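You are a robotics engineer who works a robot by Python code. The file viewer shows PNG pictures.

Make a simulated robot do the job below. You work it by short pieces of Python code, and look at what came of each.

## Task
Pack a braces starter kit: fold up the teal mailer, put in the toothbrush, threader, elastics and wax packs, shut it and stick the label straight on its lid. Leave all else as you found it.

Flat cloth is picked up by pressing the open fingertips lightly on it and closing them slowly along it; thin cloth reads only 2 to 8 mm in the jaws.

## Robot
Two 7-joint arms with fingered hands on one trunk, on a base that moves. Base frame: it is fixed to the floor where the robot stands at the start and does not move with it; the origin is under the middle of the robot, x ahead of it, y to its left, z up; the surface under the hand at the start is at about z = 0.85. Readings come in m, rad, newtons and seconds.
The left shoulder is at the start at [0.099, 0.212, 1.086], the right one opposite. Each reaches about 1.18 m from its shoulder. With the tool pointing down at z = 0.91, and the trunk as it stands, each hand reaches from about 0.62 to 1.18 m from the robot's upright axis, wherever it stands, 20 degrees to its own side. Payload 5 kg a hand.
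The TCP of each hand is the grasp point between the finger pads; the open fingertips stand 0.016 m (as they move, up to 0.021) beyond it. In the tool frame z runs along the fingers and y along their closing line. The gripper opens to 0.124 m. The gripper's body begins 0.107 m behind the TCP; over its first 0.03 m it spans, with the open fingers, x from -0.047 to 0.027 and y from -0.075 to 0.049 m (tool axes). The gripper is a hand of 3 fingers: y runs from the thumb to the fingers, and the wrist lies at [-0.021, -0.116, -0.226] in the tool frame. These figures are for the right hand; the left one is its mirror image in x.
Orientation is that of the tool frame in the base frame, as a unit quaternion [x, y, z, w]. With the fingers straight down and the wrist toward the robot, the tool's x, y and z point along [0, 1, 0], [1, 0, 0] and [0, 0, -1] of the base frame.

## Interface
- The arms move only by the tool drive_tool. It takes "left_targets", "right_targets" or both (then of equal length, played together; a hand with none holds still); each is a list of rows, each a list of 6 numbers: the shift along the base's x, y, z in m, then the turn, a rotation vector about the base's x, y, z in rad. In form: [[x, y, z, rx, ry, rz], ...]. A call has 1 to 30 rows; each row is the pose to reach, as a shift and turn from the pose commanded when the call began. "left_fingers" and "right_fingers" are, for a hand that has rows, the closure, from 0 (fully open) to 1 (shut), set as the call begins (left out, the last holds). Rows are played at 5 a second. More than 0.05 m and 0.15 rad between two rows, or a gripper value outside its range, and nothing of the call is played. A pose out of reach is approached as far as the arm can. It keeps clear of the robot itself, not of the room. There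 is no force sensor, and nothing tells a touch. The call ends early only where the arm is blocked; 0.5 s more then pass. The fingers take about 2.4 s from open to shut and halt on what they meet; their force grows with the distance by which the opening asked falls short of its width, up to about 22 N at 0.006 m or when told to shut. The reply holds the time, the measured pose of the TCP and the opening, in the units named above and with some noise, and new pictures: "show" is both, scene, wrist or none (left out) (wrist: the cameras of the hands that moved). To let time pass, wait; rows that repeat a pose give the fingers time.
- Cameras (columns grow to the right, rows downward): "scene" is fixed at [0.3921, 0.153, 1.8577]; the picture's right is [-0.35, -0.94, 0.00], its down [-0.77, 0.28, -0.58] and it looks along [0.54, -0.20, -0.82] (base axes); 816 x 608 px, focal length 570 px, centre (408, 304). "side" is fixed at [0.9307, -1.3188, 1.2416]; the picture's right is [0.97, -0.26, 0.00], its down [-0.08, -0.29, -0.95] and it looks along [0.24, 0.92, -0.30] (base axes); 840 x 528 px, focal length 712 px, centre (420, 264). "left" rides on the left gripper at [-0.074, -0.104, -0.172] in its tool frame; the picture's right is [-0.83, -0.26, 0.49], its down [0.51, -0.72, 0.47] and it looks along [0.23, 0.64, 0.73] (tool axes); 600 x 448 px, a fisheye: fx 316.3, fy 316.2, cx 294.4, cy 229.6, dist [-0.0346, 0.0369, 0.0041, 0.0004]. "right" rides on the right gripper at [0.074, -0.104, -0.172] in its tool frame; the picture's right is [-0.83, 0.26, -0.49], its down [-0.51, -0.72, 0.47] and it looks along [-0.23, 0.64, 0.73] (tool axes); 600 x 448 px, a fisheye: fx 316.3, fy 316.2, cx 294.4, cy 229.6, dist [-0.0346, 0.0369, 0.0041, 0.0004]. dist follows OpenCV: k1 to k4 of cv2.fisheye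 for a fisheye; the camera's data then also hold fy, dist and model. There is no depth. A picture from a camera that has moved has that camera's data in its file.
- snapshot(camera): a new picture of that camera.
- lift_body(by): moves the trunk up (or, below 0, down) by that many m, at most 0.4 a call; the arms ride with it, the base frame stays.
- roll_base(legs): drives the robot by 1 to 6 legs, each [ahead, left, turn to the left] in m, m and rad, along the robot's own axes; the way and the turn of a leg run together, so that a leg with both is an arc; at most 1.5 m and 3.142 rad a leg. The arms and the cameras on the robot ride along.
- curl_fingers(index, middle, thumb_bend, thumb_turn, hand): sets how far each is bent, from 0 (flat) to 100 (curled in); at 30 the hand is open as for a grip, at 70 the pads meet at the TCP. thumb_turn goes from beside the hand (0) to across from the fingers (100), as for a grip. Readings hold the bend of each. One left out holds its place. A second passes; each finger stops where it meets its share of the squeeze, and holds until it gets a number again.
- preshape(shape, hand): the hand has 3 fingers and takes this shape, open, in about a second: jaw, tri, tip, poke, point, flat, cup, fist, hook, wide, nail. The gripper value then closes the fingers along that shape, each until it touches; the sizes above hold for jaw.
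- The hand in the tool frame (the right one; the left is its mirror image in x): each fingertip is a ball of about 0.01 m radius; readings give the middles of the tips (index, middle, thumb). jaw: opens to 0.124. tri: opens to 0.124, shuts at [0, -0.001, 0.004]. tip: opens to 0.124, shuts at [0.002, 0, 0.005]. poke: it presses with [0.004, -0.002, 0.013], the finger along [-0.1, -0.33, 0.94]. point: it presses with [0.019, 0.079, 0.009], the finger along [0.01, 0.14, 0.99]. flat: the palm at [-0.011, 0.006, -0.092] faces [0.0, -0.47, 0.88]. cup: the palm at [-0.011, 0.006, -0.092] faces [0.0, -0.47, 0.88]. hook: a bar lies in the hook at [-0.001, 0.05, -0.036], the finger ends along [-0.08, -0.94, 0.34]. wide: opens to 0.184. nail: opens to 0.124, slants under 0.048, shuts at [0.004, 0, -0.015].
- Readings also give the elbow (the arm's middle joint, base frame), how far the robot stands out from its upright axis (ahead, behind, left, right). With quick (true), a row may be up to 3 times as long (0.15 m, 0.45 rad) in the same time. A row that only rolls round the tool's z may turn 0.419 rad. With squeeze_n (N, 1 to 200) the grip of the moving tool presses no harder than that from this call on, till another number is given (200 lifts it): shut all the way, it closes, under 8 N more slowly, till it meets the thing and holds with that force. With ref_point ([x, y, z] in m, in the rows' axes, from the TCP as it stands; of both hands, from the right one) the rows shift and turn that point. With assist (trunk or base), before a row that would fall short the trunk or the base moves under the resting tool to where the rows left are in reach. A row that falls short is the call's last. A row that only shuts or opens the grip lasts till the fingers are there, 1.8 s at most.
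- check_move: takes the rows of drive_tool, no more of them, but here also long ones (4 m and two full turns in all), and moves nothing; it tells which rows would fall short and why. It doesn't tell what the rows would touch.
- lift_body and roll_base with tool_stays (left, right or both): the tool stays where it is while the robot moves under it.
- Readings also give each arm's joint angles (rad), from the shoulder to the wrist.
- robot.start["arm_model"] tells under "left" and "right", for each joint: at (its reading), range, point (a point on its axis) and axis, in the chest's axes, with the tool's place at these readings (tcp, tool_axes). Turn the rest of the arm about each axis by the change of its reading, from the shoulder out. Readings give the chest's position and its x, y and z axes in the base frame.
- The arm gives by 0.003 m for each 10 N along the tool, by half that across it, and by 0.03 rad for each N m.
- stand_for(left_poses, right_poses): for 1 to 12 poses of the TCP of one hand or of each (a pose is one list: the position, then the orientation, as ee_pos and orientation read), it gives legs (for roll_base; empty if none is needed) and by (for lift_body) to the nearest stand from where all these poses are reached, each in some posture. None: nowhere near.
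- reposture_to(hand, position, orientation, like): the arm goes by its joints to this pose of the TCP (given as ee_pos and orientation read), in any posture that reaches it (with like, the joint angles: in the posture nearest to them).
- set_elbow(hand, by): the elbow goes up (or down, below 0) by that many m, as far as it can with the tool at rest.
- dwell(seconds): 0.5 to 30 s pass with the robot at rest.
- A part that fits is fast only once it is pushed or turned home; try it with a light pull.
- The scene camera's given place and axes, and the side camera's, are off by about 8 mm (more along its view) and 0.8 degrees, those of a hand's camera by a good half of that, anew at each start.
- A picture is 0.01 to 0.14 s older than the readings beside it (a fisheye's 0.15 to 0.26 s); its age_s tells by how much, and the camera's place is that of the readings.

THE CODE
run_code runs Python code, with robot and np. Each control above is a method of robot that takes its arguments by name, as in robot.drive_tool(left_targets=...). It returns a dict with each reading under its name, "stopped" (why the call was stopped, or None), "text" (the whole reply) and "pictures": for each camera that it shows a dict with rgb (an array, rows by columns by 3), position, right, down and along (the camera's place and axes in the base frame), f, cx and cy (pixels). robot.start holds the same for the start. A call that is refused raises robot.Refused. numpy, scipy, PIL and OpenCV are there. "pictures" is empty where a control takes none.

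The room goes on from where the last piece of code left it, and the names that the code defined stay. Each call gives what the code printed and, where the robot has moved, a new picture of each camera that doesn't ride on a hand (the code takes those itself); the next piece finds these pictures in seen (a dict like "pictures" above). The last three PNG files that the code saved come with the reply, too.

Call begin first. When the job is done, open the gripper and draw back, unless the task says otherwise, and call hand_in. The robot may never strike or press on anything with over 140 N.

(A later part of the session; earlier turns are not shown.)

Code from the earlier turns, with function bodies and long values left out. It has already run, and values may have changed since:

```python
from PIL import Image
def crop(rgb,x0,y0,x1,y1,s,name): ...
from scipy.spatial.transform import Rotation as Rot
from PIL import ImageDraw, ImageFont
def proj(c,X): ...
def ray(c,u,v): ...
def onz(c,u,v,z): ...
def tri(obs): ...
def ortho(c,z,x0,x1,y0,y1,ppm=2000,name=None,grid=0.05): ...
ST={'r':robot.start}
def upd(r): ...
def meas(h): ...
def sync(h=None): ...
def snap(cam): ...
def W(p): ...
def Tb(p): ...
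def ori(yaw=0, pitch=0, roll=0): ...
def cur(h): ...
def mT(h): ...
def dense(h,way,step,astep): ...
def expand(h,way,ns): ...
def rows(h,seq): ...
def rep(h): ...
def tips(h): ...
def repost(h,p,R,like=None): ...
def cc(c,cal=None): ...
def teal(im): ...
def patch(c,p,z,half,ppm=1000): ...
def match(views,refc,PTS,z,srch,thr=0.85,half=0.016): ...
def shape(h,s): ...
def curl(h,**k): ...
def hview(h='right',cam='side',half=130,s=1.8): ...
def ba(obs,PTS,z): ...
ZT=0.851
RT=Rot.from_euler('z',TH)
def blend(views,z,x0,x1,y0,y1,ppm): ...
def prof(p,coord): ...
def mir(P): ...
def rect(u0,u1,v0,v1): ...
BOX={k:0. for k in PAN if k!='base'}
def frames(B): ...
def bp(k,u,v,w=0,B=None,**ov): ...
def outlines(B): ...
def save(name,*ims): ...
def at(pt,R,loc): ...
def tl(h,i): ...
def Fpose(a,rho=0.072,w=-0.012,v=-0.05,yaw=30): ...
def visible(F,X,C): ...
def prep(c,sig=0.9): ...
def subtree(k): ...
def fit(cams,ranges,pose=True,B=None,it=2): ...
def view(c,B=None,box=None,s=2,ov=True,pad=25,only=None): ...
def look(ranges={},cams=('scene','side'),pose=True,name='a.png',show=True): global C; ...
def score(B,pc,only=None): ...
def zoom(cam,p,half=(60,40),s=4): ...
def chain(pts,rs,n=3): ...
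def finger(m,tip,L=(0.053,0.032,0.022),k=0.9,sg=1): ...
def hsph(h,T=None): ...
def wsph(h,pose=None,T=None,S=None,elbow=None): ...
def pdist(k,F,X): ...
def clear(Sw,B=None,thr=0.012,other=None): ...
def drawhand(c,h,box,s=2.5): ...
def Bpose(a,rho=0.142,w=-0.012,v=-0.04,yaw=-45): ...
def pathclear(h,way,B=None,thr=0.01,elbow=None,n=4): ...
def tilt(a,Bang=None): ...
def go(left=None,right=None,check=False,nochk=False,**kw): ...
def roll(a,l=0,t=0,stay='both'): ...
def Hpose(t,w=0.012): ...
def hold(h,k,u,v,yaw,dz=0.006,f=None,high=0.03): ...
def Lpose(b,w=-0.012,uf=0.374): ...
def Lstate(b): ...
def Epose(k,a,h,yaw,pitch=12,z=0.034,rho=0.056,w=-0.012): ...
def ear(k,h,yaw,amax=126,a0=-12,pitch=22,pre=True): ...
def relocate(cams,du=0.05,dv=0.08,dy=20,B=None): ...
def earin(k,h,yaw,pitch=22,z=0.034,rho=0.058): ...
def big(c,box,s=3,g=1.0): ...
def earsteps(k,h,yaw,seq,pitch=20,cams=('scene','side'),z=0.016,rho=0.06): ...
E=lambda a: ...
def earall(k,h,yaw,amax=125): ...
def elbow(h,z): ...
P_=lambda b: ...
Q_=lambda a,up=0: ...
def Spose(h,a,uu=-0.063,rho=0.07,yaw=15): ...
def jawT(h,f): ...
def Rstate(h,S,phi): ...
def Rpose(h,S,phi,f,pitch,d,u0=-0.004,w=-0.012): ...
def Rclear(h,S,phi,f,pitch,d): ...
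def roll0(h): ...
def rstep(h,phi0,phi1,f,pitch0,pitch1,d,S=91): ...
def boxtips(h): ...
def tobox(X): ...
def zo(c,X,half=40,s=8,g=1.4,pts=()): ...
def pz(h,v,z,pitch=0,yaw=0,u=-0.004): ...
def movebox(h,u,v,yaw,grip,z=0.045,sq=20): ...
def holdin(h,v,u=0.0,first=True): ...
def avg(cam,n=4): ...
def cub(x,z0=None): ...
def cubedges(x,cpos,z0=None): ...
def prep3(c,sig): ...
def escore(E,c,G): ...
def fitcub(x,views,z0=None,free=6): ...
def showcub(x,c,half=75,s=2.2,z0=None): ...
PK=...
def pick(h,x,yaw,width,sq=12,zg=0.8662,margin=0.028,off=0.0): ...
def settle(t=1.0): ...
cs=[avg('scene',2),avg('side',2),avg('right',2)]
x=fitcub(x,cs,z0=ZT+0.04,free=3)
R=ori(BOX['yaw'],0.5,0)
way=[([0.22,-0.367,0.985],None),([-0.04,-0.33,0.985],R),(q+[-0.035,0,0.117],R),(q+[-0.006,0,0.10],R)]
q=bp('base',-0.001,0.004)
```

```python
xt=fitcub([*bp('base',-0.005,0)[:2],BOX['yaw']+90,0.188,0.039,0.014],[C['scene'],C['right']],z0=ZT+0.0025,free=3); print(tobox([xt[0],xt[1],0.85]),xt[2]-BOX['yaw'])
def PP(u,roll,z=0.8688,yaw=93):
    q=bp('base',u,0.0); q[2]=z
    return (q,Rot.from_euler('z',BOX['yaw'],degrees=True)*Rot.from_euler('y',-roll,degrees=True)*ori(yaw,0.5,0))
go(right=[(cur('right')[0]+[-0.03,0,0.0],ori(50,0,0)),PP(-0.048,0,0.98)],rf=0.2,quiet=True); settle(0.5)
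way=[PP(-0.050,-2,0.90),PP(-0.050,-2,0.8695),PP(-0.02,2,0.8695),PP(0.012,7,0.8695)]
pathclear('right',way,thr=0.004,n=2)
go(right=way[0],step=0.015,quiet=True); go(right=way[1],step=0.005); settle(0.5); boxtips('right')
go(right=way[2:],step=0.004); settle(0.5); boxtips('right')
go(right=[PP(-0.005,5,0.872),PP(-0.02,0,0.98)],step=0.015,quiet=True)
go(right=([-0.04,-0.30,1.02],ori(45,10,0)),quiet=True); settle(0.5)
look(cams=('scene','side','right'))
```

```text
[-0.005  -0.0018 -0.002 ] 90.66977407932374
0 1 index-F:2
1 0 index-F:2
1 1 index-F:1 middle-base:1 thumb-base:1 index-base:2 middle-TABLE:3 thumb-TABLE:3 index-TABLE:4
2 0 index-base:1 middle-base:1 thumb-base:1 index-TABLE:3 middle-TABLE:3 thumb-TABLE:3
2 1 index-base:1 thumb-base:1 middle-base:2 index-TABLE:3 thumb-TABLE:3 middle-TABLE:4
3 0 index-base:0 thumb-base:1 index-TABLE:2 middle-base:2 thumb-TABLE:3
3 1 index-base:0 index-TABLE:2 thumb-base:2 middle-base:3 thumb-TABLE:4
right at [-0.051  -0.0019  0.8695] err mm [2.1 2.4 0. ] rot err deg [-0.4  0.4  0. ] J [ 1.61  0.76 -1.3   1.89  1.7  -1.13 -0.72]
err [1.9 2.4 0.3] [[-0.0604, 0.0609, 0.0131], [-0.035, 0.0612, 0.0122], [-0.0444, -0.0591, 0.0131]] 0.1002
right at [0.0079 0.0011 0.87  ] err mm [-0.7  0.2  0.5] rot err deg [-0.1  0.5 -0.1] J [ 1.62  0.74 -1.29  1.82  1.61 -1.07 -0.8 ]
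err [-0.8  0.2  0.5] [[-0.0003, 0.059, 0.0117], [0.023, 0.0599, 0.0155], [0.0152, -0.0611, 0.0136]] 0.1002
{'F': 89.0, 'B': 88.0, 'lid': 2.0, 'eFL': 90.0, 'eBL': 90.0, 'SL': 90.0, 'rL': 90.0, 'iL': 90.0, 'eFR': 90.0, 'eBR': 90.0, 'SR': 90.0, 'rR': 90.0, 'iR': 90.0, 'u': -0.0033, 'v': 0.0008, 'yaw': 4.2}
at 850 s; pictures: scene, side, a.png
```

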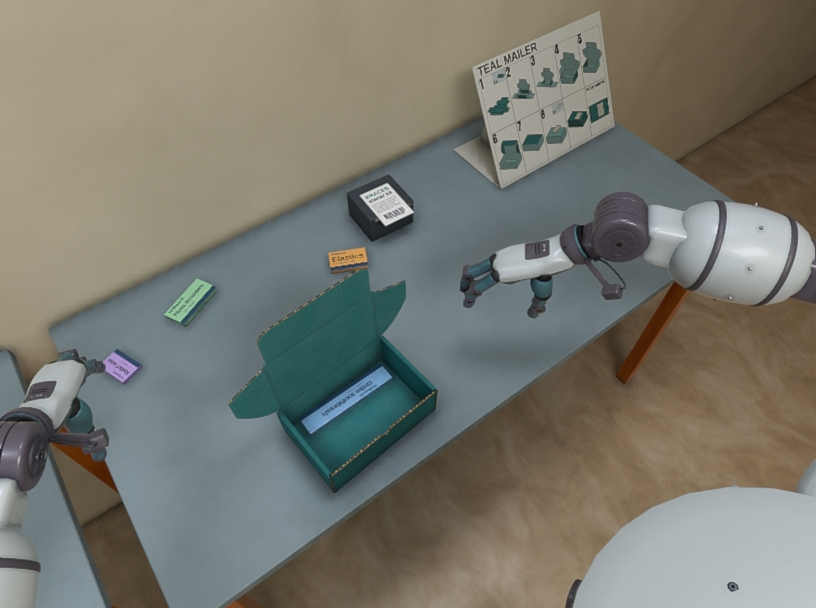

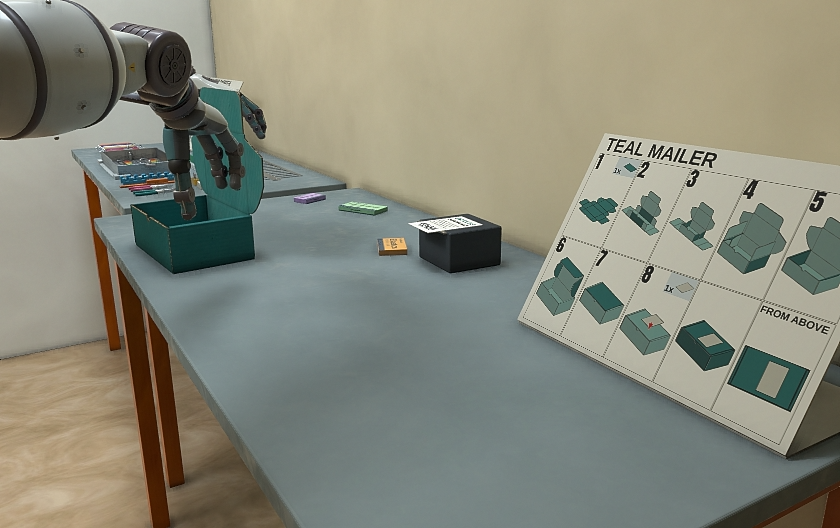

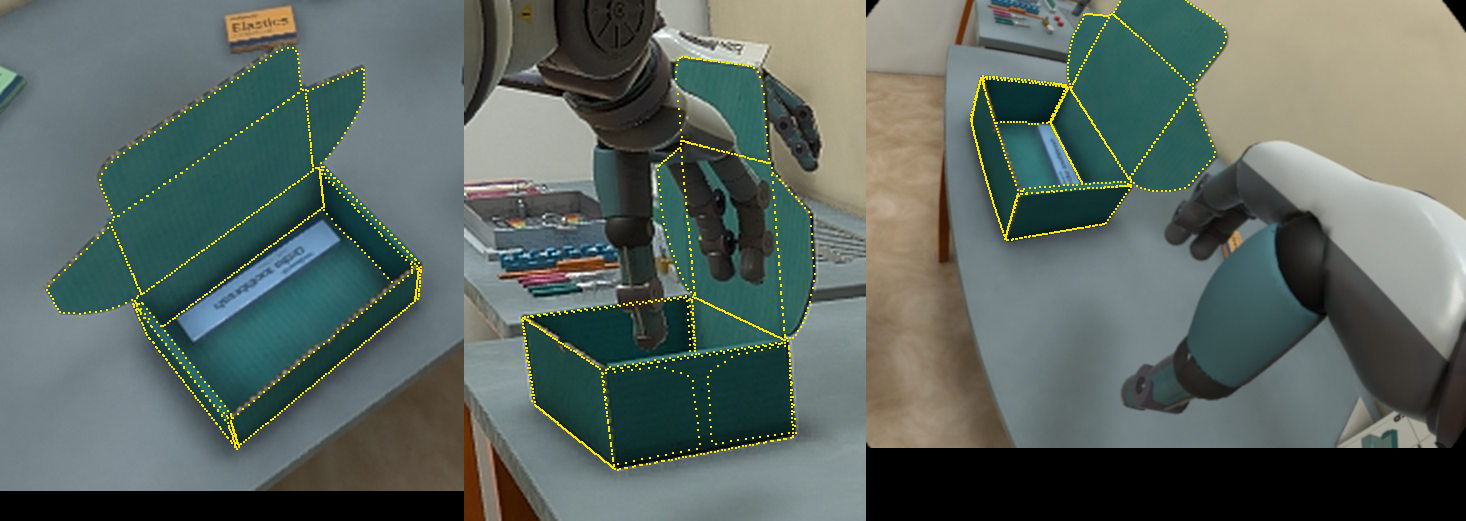

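```python
xt=fitcub([*bp('base',0.05,0)[:2],BOX['yaw']+90,0.188,0.039,0.014],[C['scene'],C['right']],z0=ZT+0.0025,free=3); print(tobox([xt[0],xt[1],0.85]),xt[2]-BOX['yaw'])
x=PK['thread']; R=ori(x[2],0.5,0); way=[([x[0],x[1],0.96],R),([x[0],x[1],0.866],R)]
r=go(left=way,check=True)
if 'every row' not in r['text']:
    s=robot.stand_for(left_poses=[[*map(float,W(p)),*map(float,(RT*R).as_quat())] for p,R in way]); print(s['text'])
```

```text
[ 0.0486 -0.0049 -0.002 ] 87.25909292137
left hand would fall short: row 10, 11, 12, 13, 14, 15, 16 (row 10: the arm is stretched; short by 0.01 m and 0.017 rad; no clear posture reaches the last pose from here; it does with the base 0.1 m ahead and 0.0 to the left and the trunk moved by -0.3; with assist the robot looks for a place from which the rows are in reach)
left fingertips at the last pose, as now bent (base frame): [[1.259, 0.303, 0.863], [1.277, 0.318, 0.862], [1.167, 0.412, 0.864]]
legs: [[0.3, 0.0, 0.0]]
by: 0.0
at 852 s; pictures: scene, side
```

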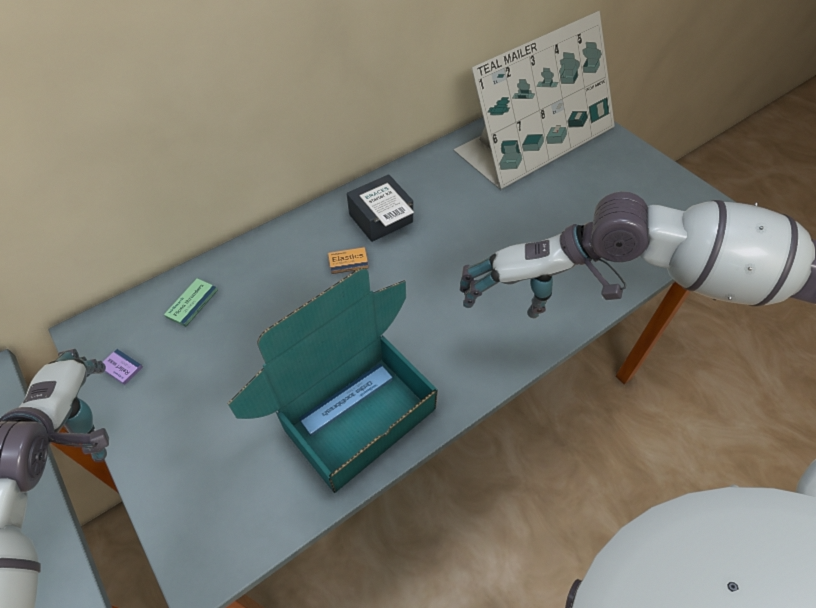

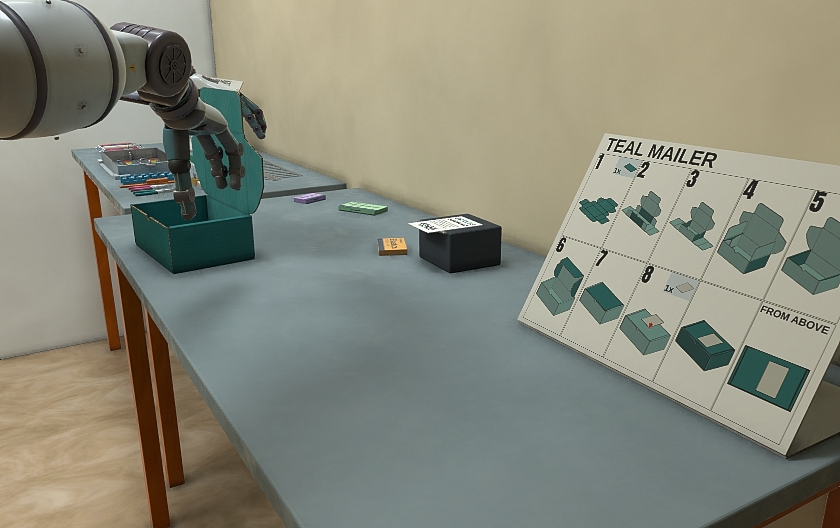

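```python
go(right=([-0.17,-0.33,1.05],ori(115,0,0)),quiet=True); settle(0.5)
c=snap('right'); k=cc(c); im=Image.fromarray(big(c,(0,0,600,448),1.6,1.3)); d=ImageDraw.Draw(im)
for u in(-0.655,-0.5,-0.4,-0.3,-0.2,-0.134):
    for z,col in((0.0,(255,0,0)),):
        pts=proj(k,np.array([[u,v,z] for v in np.linspace(-0.3,0.4,15)]))*1.6; d.line([tuple(p) for p in pts],fill=col); d.text(tuple(pts[0]),str(u),fill=col)
im.save('a.png')
```

```text
at 858 s; pictures: scene, side, a.png
```

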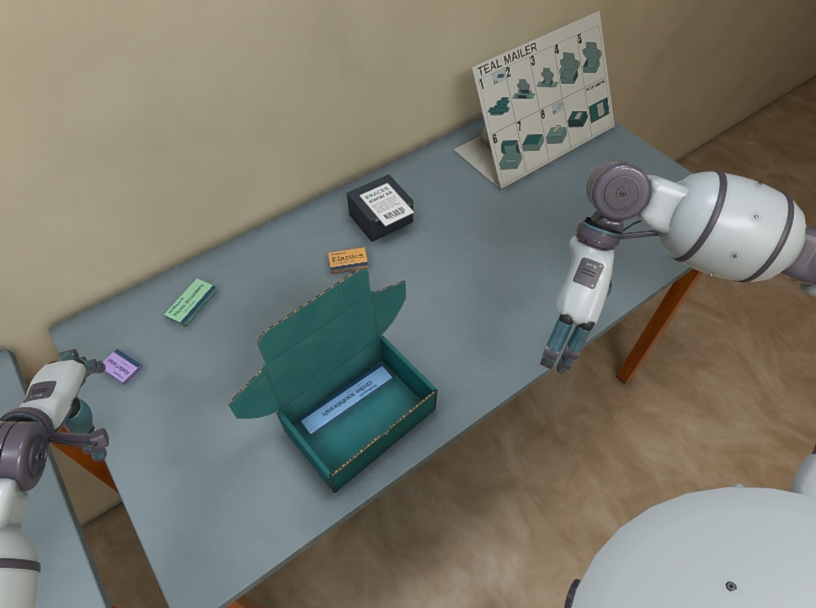

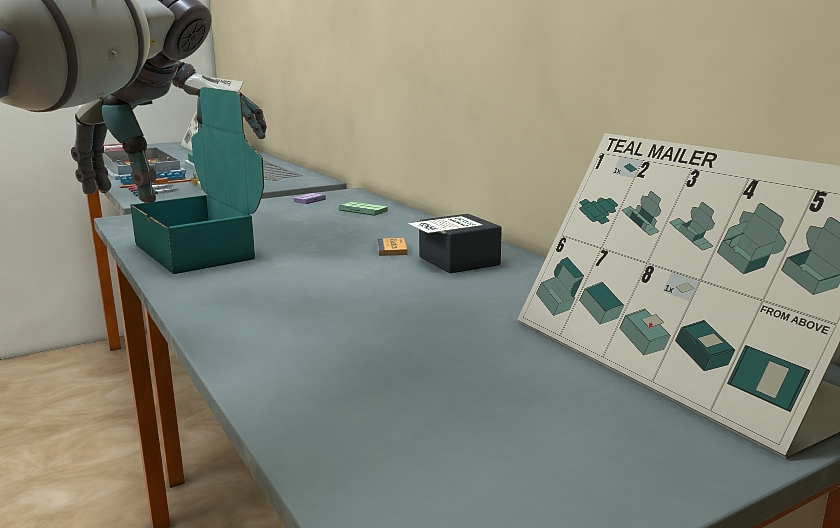

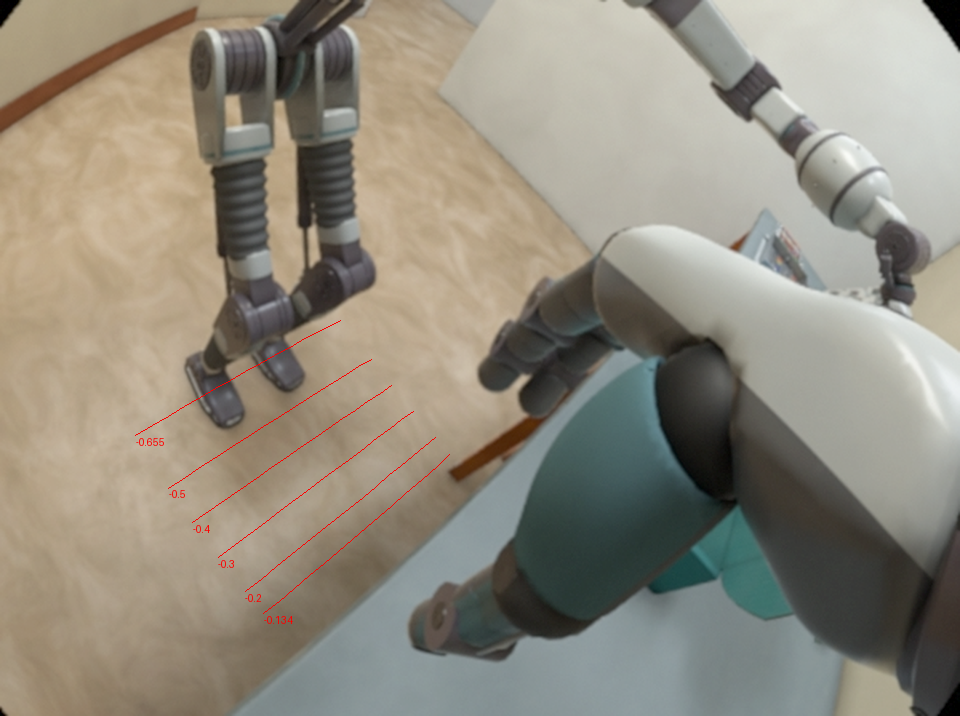

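```python
go(right=([0.12,-0.42,1.04],ori(20,10,0)),quiet=True)
roll(0.16)
x=PK['thread']; R=ori(x[2],0.5,0)
go(left=([x[0]-0.02,x[1]+0.05,0.98],R),lf=0.0); print(clear(wsph('left'),thr=0.05),Tb(ST['r']['left_elbow']))
def pick(h,x,yaw,width,sq=12,zg=0.8662,margin=0.028,off=0.0,z0=None):
    R=ori(yaw,0.5,0); f=float(np.clip(1-(width+margin)/0.124,0,1)); s=1 if h=='right' else -1
    P_=lambda x:np.array([x[0],x[1],zg])+R.apply([s*0.002+off,0,0])*[1,1,0]; p=P_(x)
    go(**{h:[(p+[0,0,0.09],R),(p+[0,0,0.035],R)],h[0]+'f':f},step=0.025,quiet=True); settle(0.8)
    x2=fitcub(x,[avg(h,2)],free=3); print('seen from the hand, shift mm',np.round((x2-x)[:2]*1000,1),np.round(x2[2]-x[2],1),'err',np.round((mT(h)[0]-cur(h)[0])*1000,1))
    if np.linalg.norm((x2-x)[:2])<0.007: p=P_(x2)
    go(**{h:[(p+[0,0,0.025],R),(p,R)]},step=0.006,quiet=True); settle(0.6); print('tips',tips(h).round(4).tolist())
    assert mT(h)[0][2]-zg<0.004
    go(**{h:(p,R),h[0]+'f':1.0},squeeze_n=sq,quiet=True); settle(0.8); print('gap',ST['r'][h+'_finger_gap'])
    go(**{h:(p+[0,0,0.04],R)},step=0.008,quiet=True); settle(0.5); print('gap',ST['r'][h+'_finger_gap'])
    cs=[avg('scene',2),avg('side',2),avg(h,2)]; x3=fitcub(x2,cs,z0=ZT+0.04,free=3)
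    o=R.inv().apply(np.r_[x3[:2]-cur(h)[0][:2],0]); print('in hand',o,x3[2]-x[2])
    save('a.png',showcub(x3,cs[0],50,4,ZT+0.04),showcub(x3,cs[1],50,4,ZT+0.04),showcub(x3,cs[2],140,1.4,ZT+0.04))
    return o
oT=pick('left',x,x[2],0.109)
```

```text
robot at [-0.4954  0.0327] -0.6852943977977025
left at [0.428  0.1917 0.9786] err mm [ 3.8 -0.9 -1.4] rot err deg [0.1 0.2 0.2] J [ 1.84  0.6  -1.23  1.12  1.71 -1.17 -0.67]
 [-0.0072  0.4804  1.1582]
seen from the hand, shift mm [ 1.7 -0.9] 0.2 err [ 0.5  0.3 -1.5]
tips [[0.4695, 0.0732, 0.862], [0.4916, 0.0825, 0.862], [0.4123, 0.2043, 0.8631]]
gap 0.1027
gap 0.1025
in hand [ 0.0012 -0.0018 -0.    ] -0.632720944728085
at 882 s; pictures: scene, side, a.png
```

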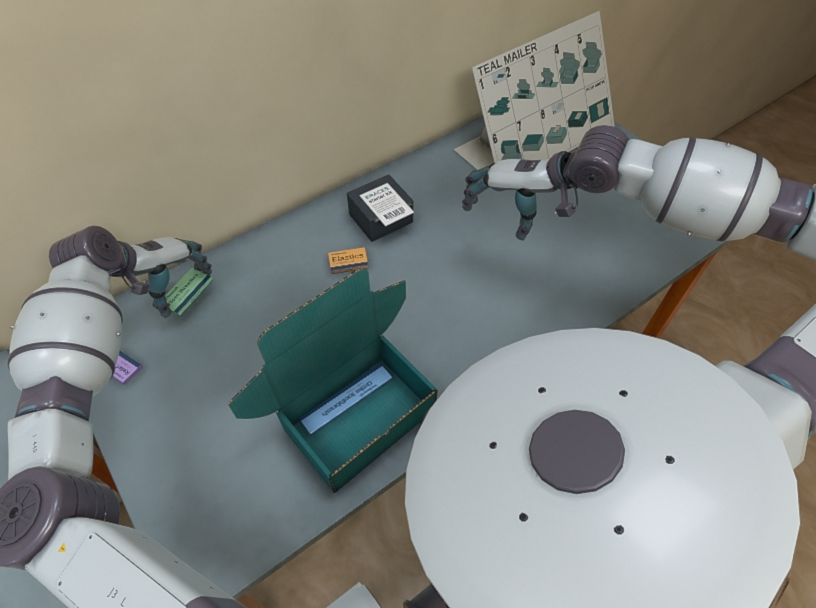

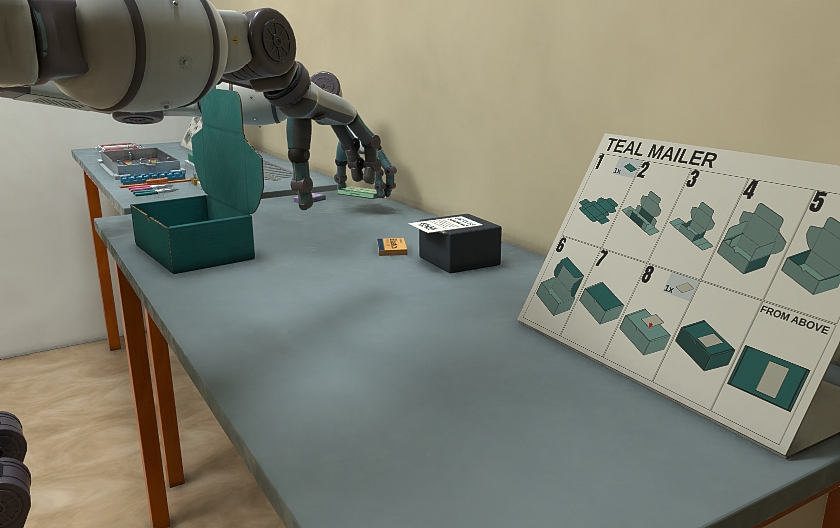

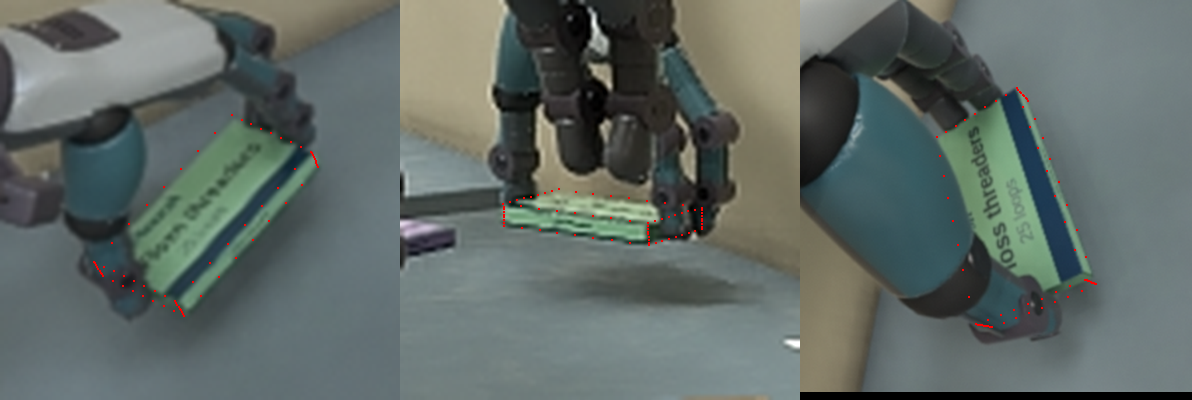

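```python
def place(h,u,v,zg,o,width,via,hover=0.985,openby=0.014):
    s=1 if h=='left' else -1; R=ori(BOX['yaw']-s*90,0.5,0)
    Q=lambda:np.r_[(bp('base',u,v)-R.apply(o))[:2],zg]; q=Q()
    way=[(np.r_[p,hover],r or R) for p,r in via]+[(np.r_[q[0]-0.02,q[1],hover],R),(np.r_[q[:2],0.965],R)]
    pathclear(h,way,thr=0.006); go(**{h:way},step=0.02,astep=0.08); settle(0.5); print('gap',ST['r'][h+'_finger_gap'],clear(wsph(h),thr=0.02))
    look(cams=('scene','side',h),show=False); q=Q()
    pathclear(h,[(q+[0,0,0.01],R)],thr=0.004,n=3)
    go(**{h:(q+[0,0,0.01],R)},step=0.01,quiet=True); go(**{h:(q,R)},step=0.003,quiet=True); settle(0.5); boxtips(h)
    f=float(np.clip(1-(width+openby)/0.124,0,1))
    go(**{h:(q,R),h[0]+'f':f},squeeze_n=200,quiet=True); settle(0.8); boxtips(h)
    go(**{h:[(q+[0,0,0.02],R),(np.r_[q[0]-0.015,q[1],0.98],R)]},step=0.012,quiet=True)
    go(**{h:([-0.04,s*0.31,1.02],ori(-s*50,10,0))},quiet=True); settle(0.5)
    look(cams=('scene',h),show=False); save('a.png',view(C['scene'],ov=False,s=2.2),C[h]['rgb'])
go(left=[([0.44,0.16,0.985],None),([0.30,0.33,0.985],ori(-75,0.5,0))],step=0.02,quiet=True)
roll(-0.12)
place('left',-0.005,-0.003,0.8688,oT,0.109,[([-0.03,0.33],None)])
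```

```text
robot at [-0.6144  0.0385] -0.6852943977977025
left at [-0.0103 -0.0037  0.9652] err mm [-1.2  0.8  0.2] rot err deg [-0.2  0.1  0. ] J [ 1.71  0.69 -1.26  2.    1.53 -1.12 -0.26]
gap 0.1031 wrist-T:18
{'F': 89.0, 'B': 88.0, 'lid': 2.0, 'eFL': 90.0, 'eBL': 90.0, 'SL': 90.0, 'rL': 90.0, 'iL': 90.0, 'eFR': 90.0, 'eBR': 90.0, 'SR': 90.0, 'rR': 90.0, 'iR': 90.0, 'u': -0.003, 'v': -0.0009, 'yaw': 4.9}
err [ 0.1 -0.4 -0.3] [[-0.0147, -0.0675, 0.012], [0.0088, -0.0688, 0.012], [-0.0052, 0.0578, 0.0127]] 0.1017
err [ 0.1 -0.5 -0.2] [[-0.0152, -0.0765, 0.0137], [0.0091, -0.0762, 0.0127], [-0.0048, 0.0663, 0.0137]] 0.1217
{'F': 89.0, 'B': 88.0, 'lid': 2.0, 'eFL': 90.0, 'eBL': 90.0, 'SL': 90.0, 'rL': 90.0, 'iL': 90.0, 'eFR': 90.0, 'eBR': 90.0, 'SR': 90.0, 'rR': 90.0, 'iR': 90.0, 'u': -0.0029, 'v': 0.0001, 'yaw': 4.7}
at 909 s; pictures: scene, side, a.png
```

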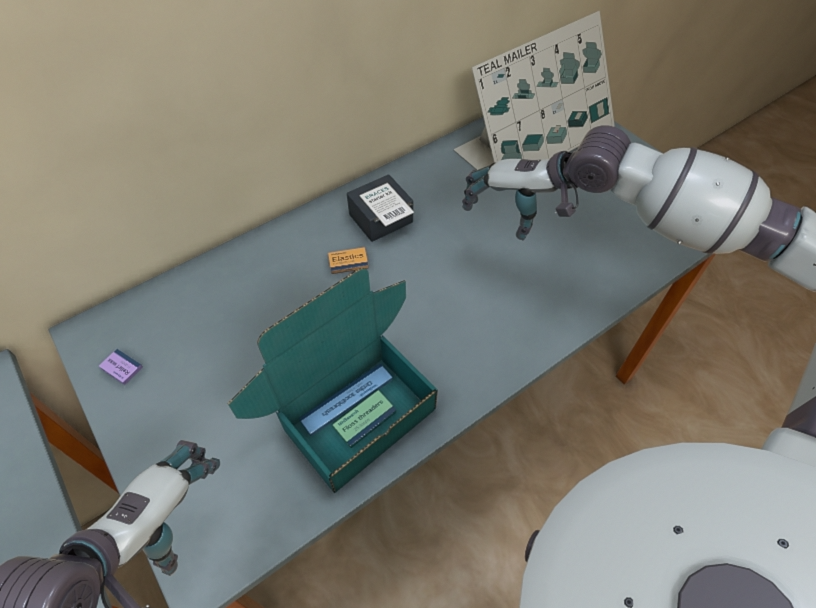

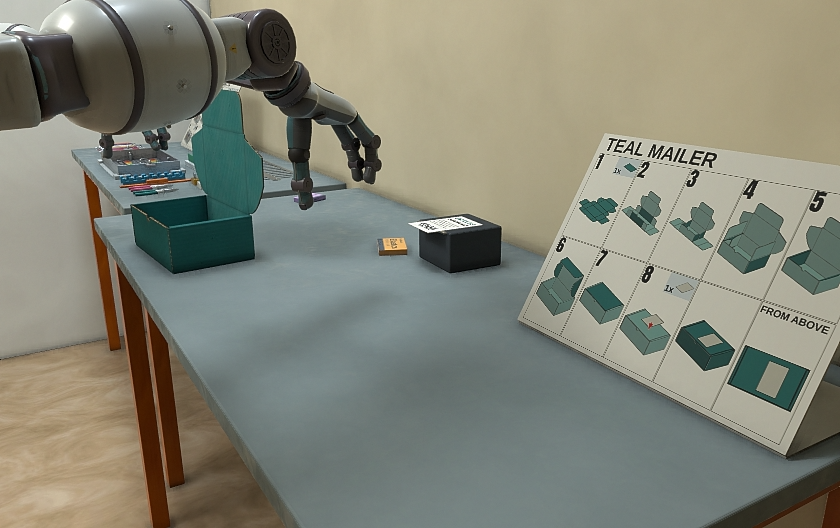

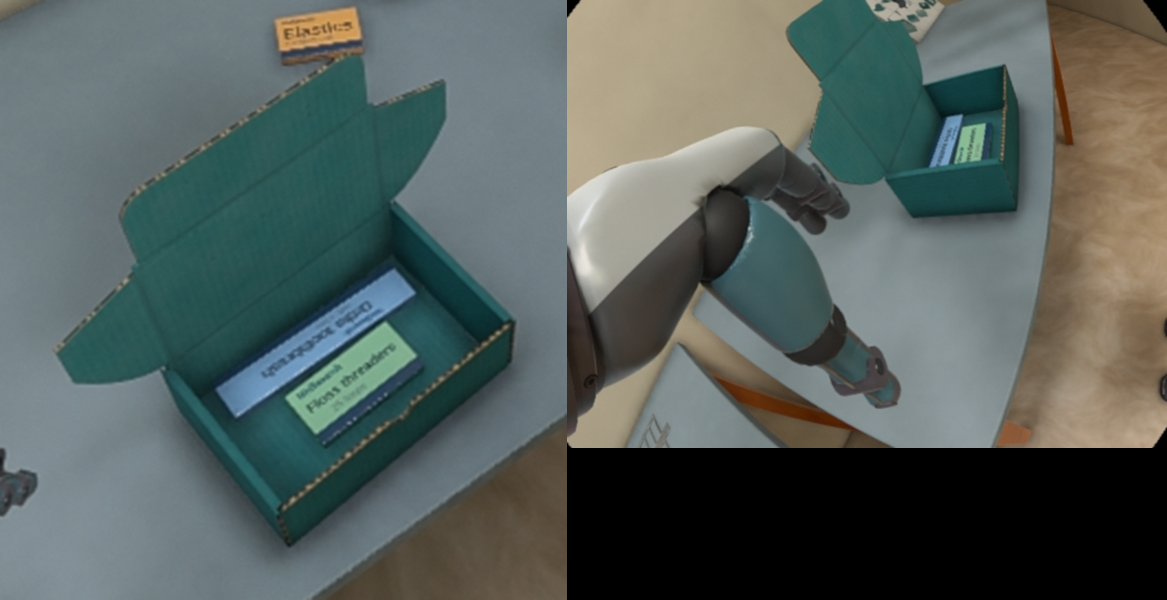

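```python
x=PK['elast']; R=ori(x[2],0.5,0)
go(right=([x[0]-0.04,x[1]-0.06,1.01],R),rf=0.15); print(clear(wsph('right'),thr=0.05))
oE=pick('right',x,x[2],0.083,margin=0.022)
```

```text
right at [ 0.3006 -0.2557  1.0082] err mm [ 3.6  0.6 -1.8] rot err deg [0.1 0.1 0.1] J [ 1.82  0.68 -1.1   1.03  1.74 -1.32 -0.86]

seen from the hand, shift mm [ 1.3 -0.2] 0.0 err [2.2 0.3 0.5]
tips [[0.3569, -0.1352, 0.863], [0.3789, -0.1457, 0.8632], [0.3099, -0.2521, 0.8634]]
gap 0.0786
gap 0.0786
in hand [-0.0008 -0.0003 -0.    ] 0.35939160640719336
at 922 s; pictures: scene, side, a.png
```

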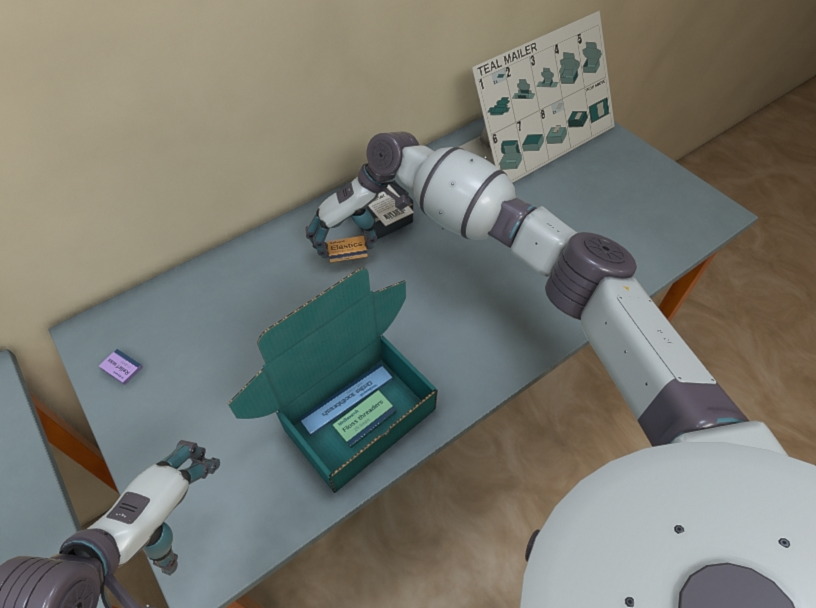

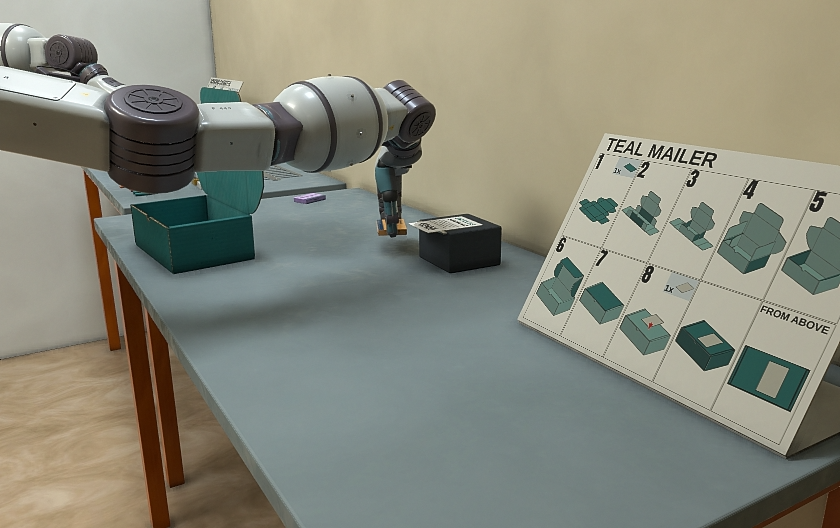

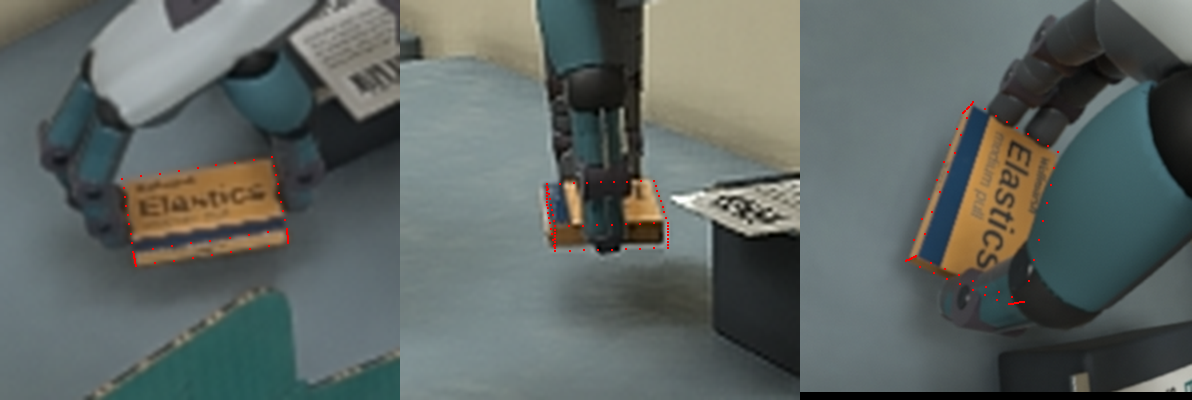

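```python
print(ST['r']['right_finger_gap'],cur('right')[0])
go(right=[([0.336,-0.197,0.945],None),([0.33,-0.2,0.985],None)],step=0.012); settle(0.5)
print(ST['r']['right_finger_gap'])
c=snap('scene'); s=snap('side'); save('a.png',c['rgb'],s['rgb'])
```

```text
0.0786 [ 0.3365 -0.1956  0.9062]
right at [ 0.3294 -0.201   0.9843] err mm [-0.6 -1.  -0.7] rot err deg [0.1 0.1 0.1] J [ 1.82  0.56 -1.11  0.94  1.7  -1.28 -0.86]
0.0786
at 924 s; pictures: scene, side, a.png
```

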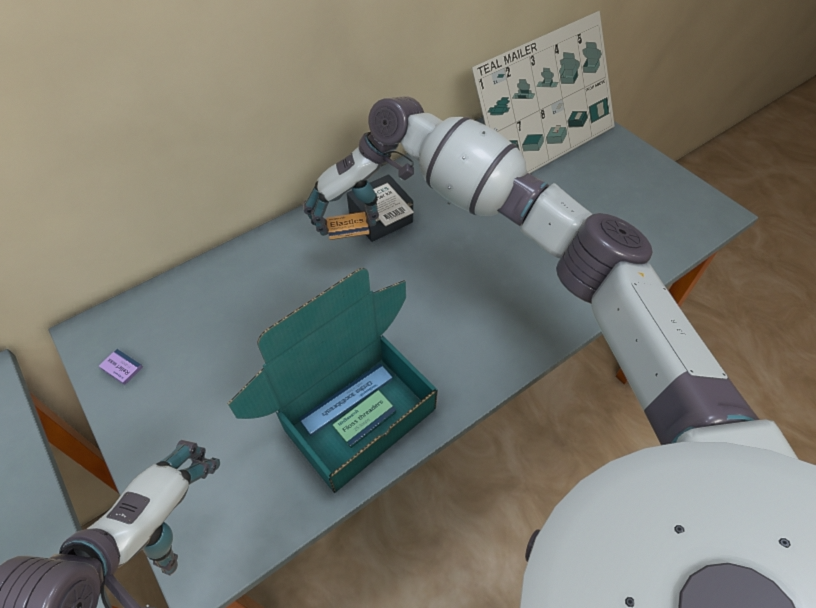

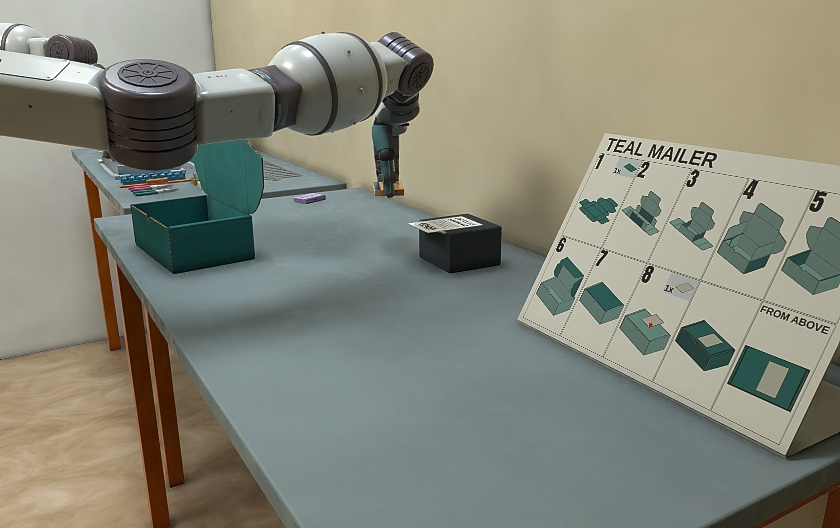

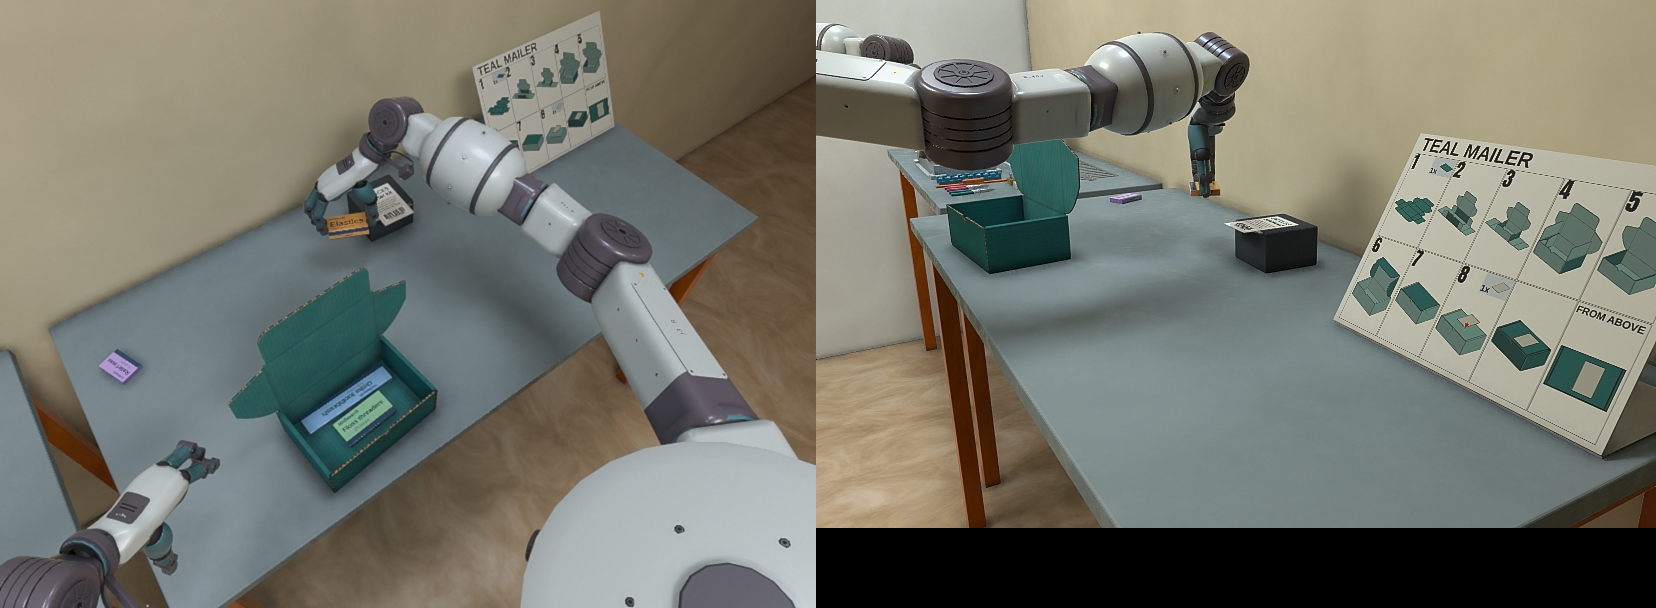

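```python
place('right',-0.005,-0.003,0.8688+0.0133,oE,0.083,[([0.2,-0.33],None),([-0.03,-0.33],None)])
```

```text
right at [-0.0081 -0.0001  0.9641] err mm [ 0.3  2.9 -0.9] rot err deg [-0.   0.3 -0. ] J [ 1.63  0.75 -1.15  1.96  1.68 -1.24 -0.57]
gap 0.0787 wrist-T:17
{'F': 89.0, 'B': 88.0, 'lid': 2.0, 'eFL': 90.0, 'eBL': 90.0, 'SL': 90.0, 'rL': 90.0, 'iL': 90.0, 'eFR': 90.0, 'eBR': 90.0, 'SR': 90.0, 'rR': 90.0, 'iR': 90.0, 'u': -0.0041, 'v': -0.0008, 'yaw': 4.4}
err [ 0.3  0.4 -0.3] [[-0.0139, 0.0439, 0.0255], [0.0103, 0.0449, 0.0252], [-0.004, -0.0547, 0.0252]] 0.0789
err [ 0.3  0.4 -0.2] [[-0.0135, 0.0561, 0.0255], [0.011, 0.0553, 0.0261], [-0.0055, -0.0608, 0.0254]] 0.0979
{'F': 89.0, 'B': 88.0, 'lid': 2.0, 'eFL': 90.0, 'eBL': 90.0, 'SL': 90.0, 'rL': 90.0, 'iL': 90.0, 'eFR': 90.0, 'eBR': 90.0, 'SR': 90.0, 'rR': 90.0, 'iR': 90.0, 'u': -0.0035, 'v': -0.0005, 'yaw': 4.3}
at 946 s; pictures: scene, side, a.png
```

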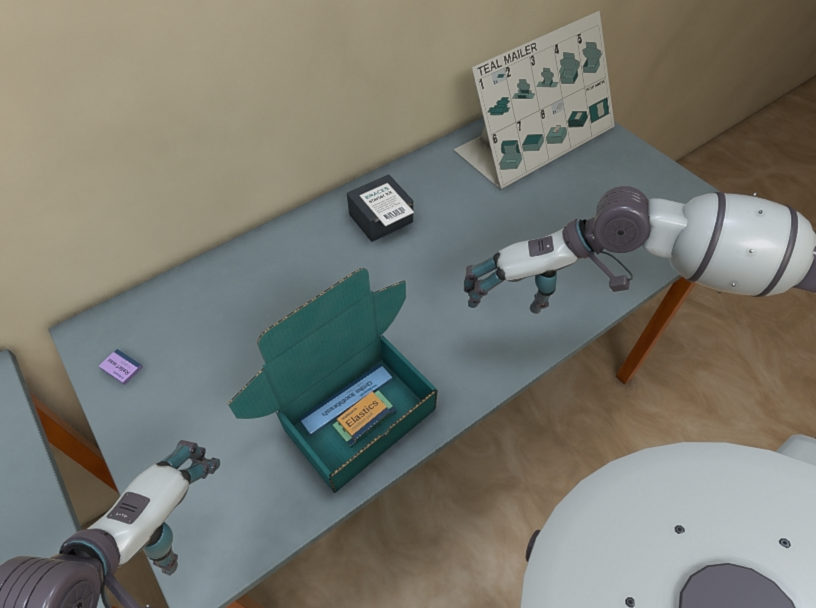

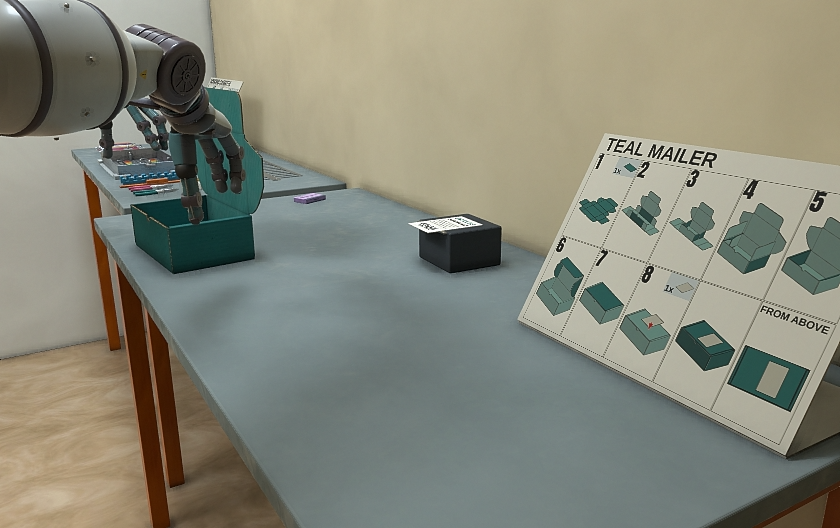

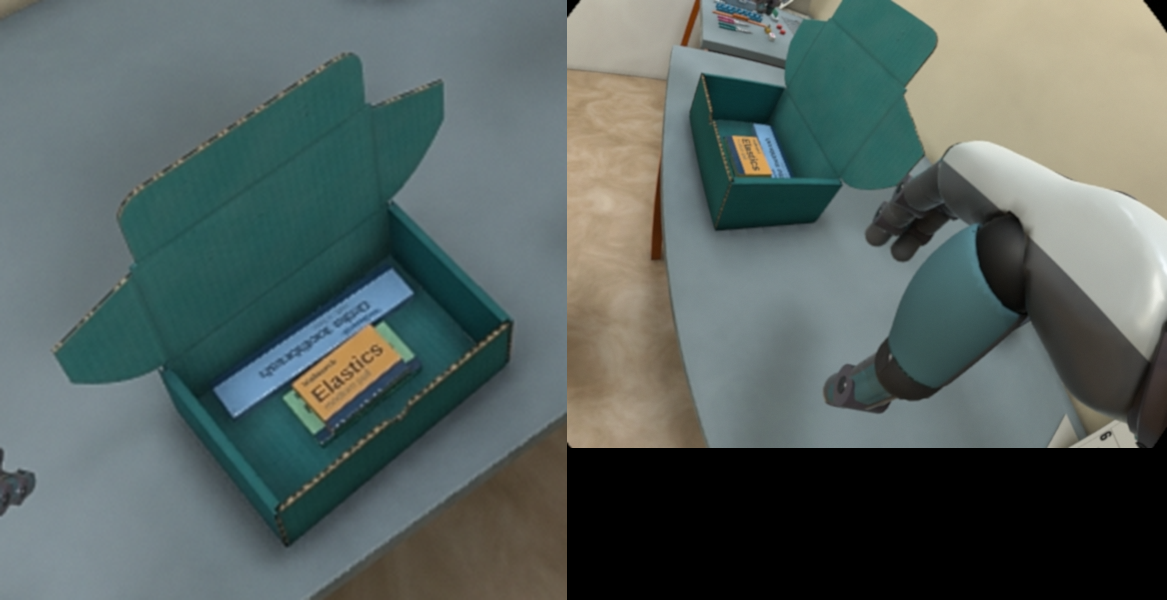

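```python
x=PK['wax']; R=ori(x[2],0.5,0)
way=[([0.05,0.34,1.02],ori(-20,10,0)),([0.25,0.34,1.0],ori(10,5,0)),([0.37,0.325,0.97],R)]
pathclear('left',way,thr=0.02)
r=go(left=way+[([x[0],x[1],0.8662],R)],check=True)
```

```text
every row is in reach
left fingertips at the last pose, as now bent (base frame): [[1.165, 0.551, 0.862], [1.15, 0.57, 0.861], [1.048, 0.47, 0.863]]
at 946 s; pictures: scene, side
```

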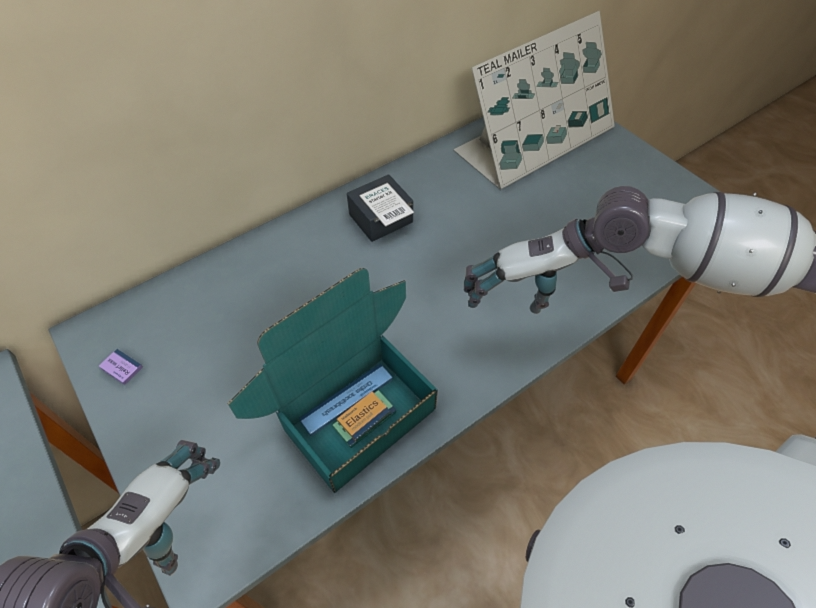

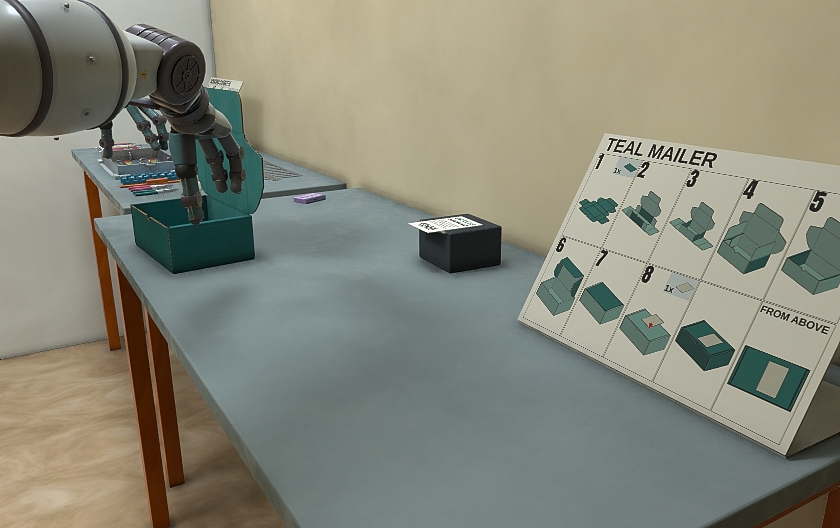

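```python
go(left=way[:2],step=0.025); settle(0.5); print(clear(wsph('left'),thr=0.06),Tb(ST['r']['left_elbow']))
go(left=way[2],step=0.025); settle(0.5); print(clear(wsph('left'),thr=0.06),Tb(ST['r']['left_elbow']))
oW=pick('left',x,x[2],0.070)
```

```text
left at [0.2515 0.3399 1.    ] err mm [ 1.5 -0.1  0. ] rot err deg [0.1 0.2 0.1] J [ 1.71  0.92 -1.14  1.71  0.8  -1.3   0.94]
 [-0.2341  0.6018  1.1415]
left at [0.37   0.3254 0.9702] err mm [0.  0.4 0.2] rot err deg [ 0.1  0.1 -0. ] J [ 1.78  0.63 -1.17  1.22  0.76 -1.31  0.94]
 [-0.1407  0.4963  1.1443]
seen from the hand, shift mm [-1.1 -2.1] 0.7 err [ 0.7 -2.7  1.5]
tips [[0.4395, 0.3334, 0.8618], [0.4308, 0.3551, 0.8618], [0.3258, 0.2978, 0.8617]]
gap 0.0629
gap 0.0625
in hand [ 0.0016 -0.0058 -0.0001] 1.711334788000336
at 961 s; pictures: scene, side, a.png
```

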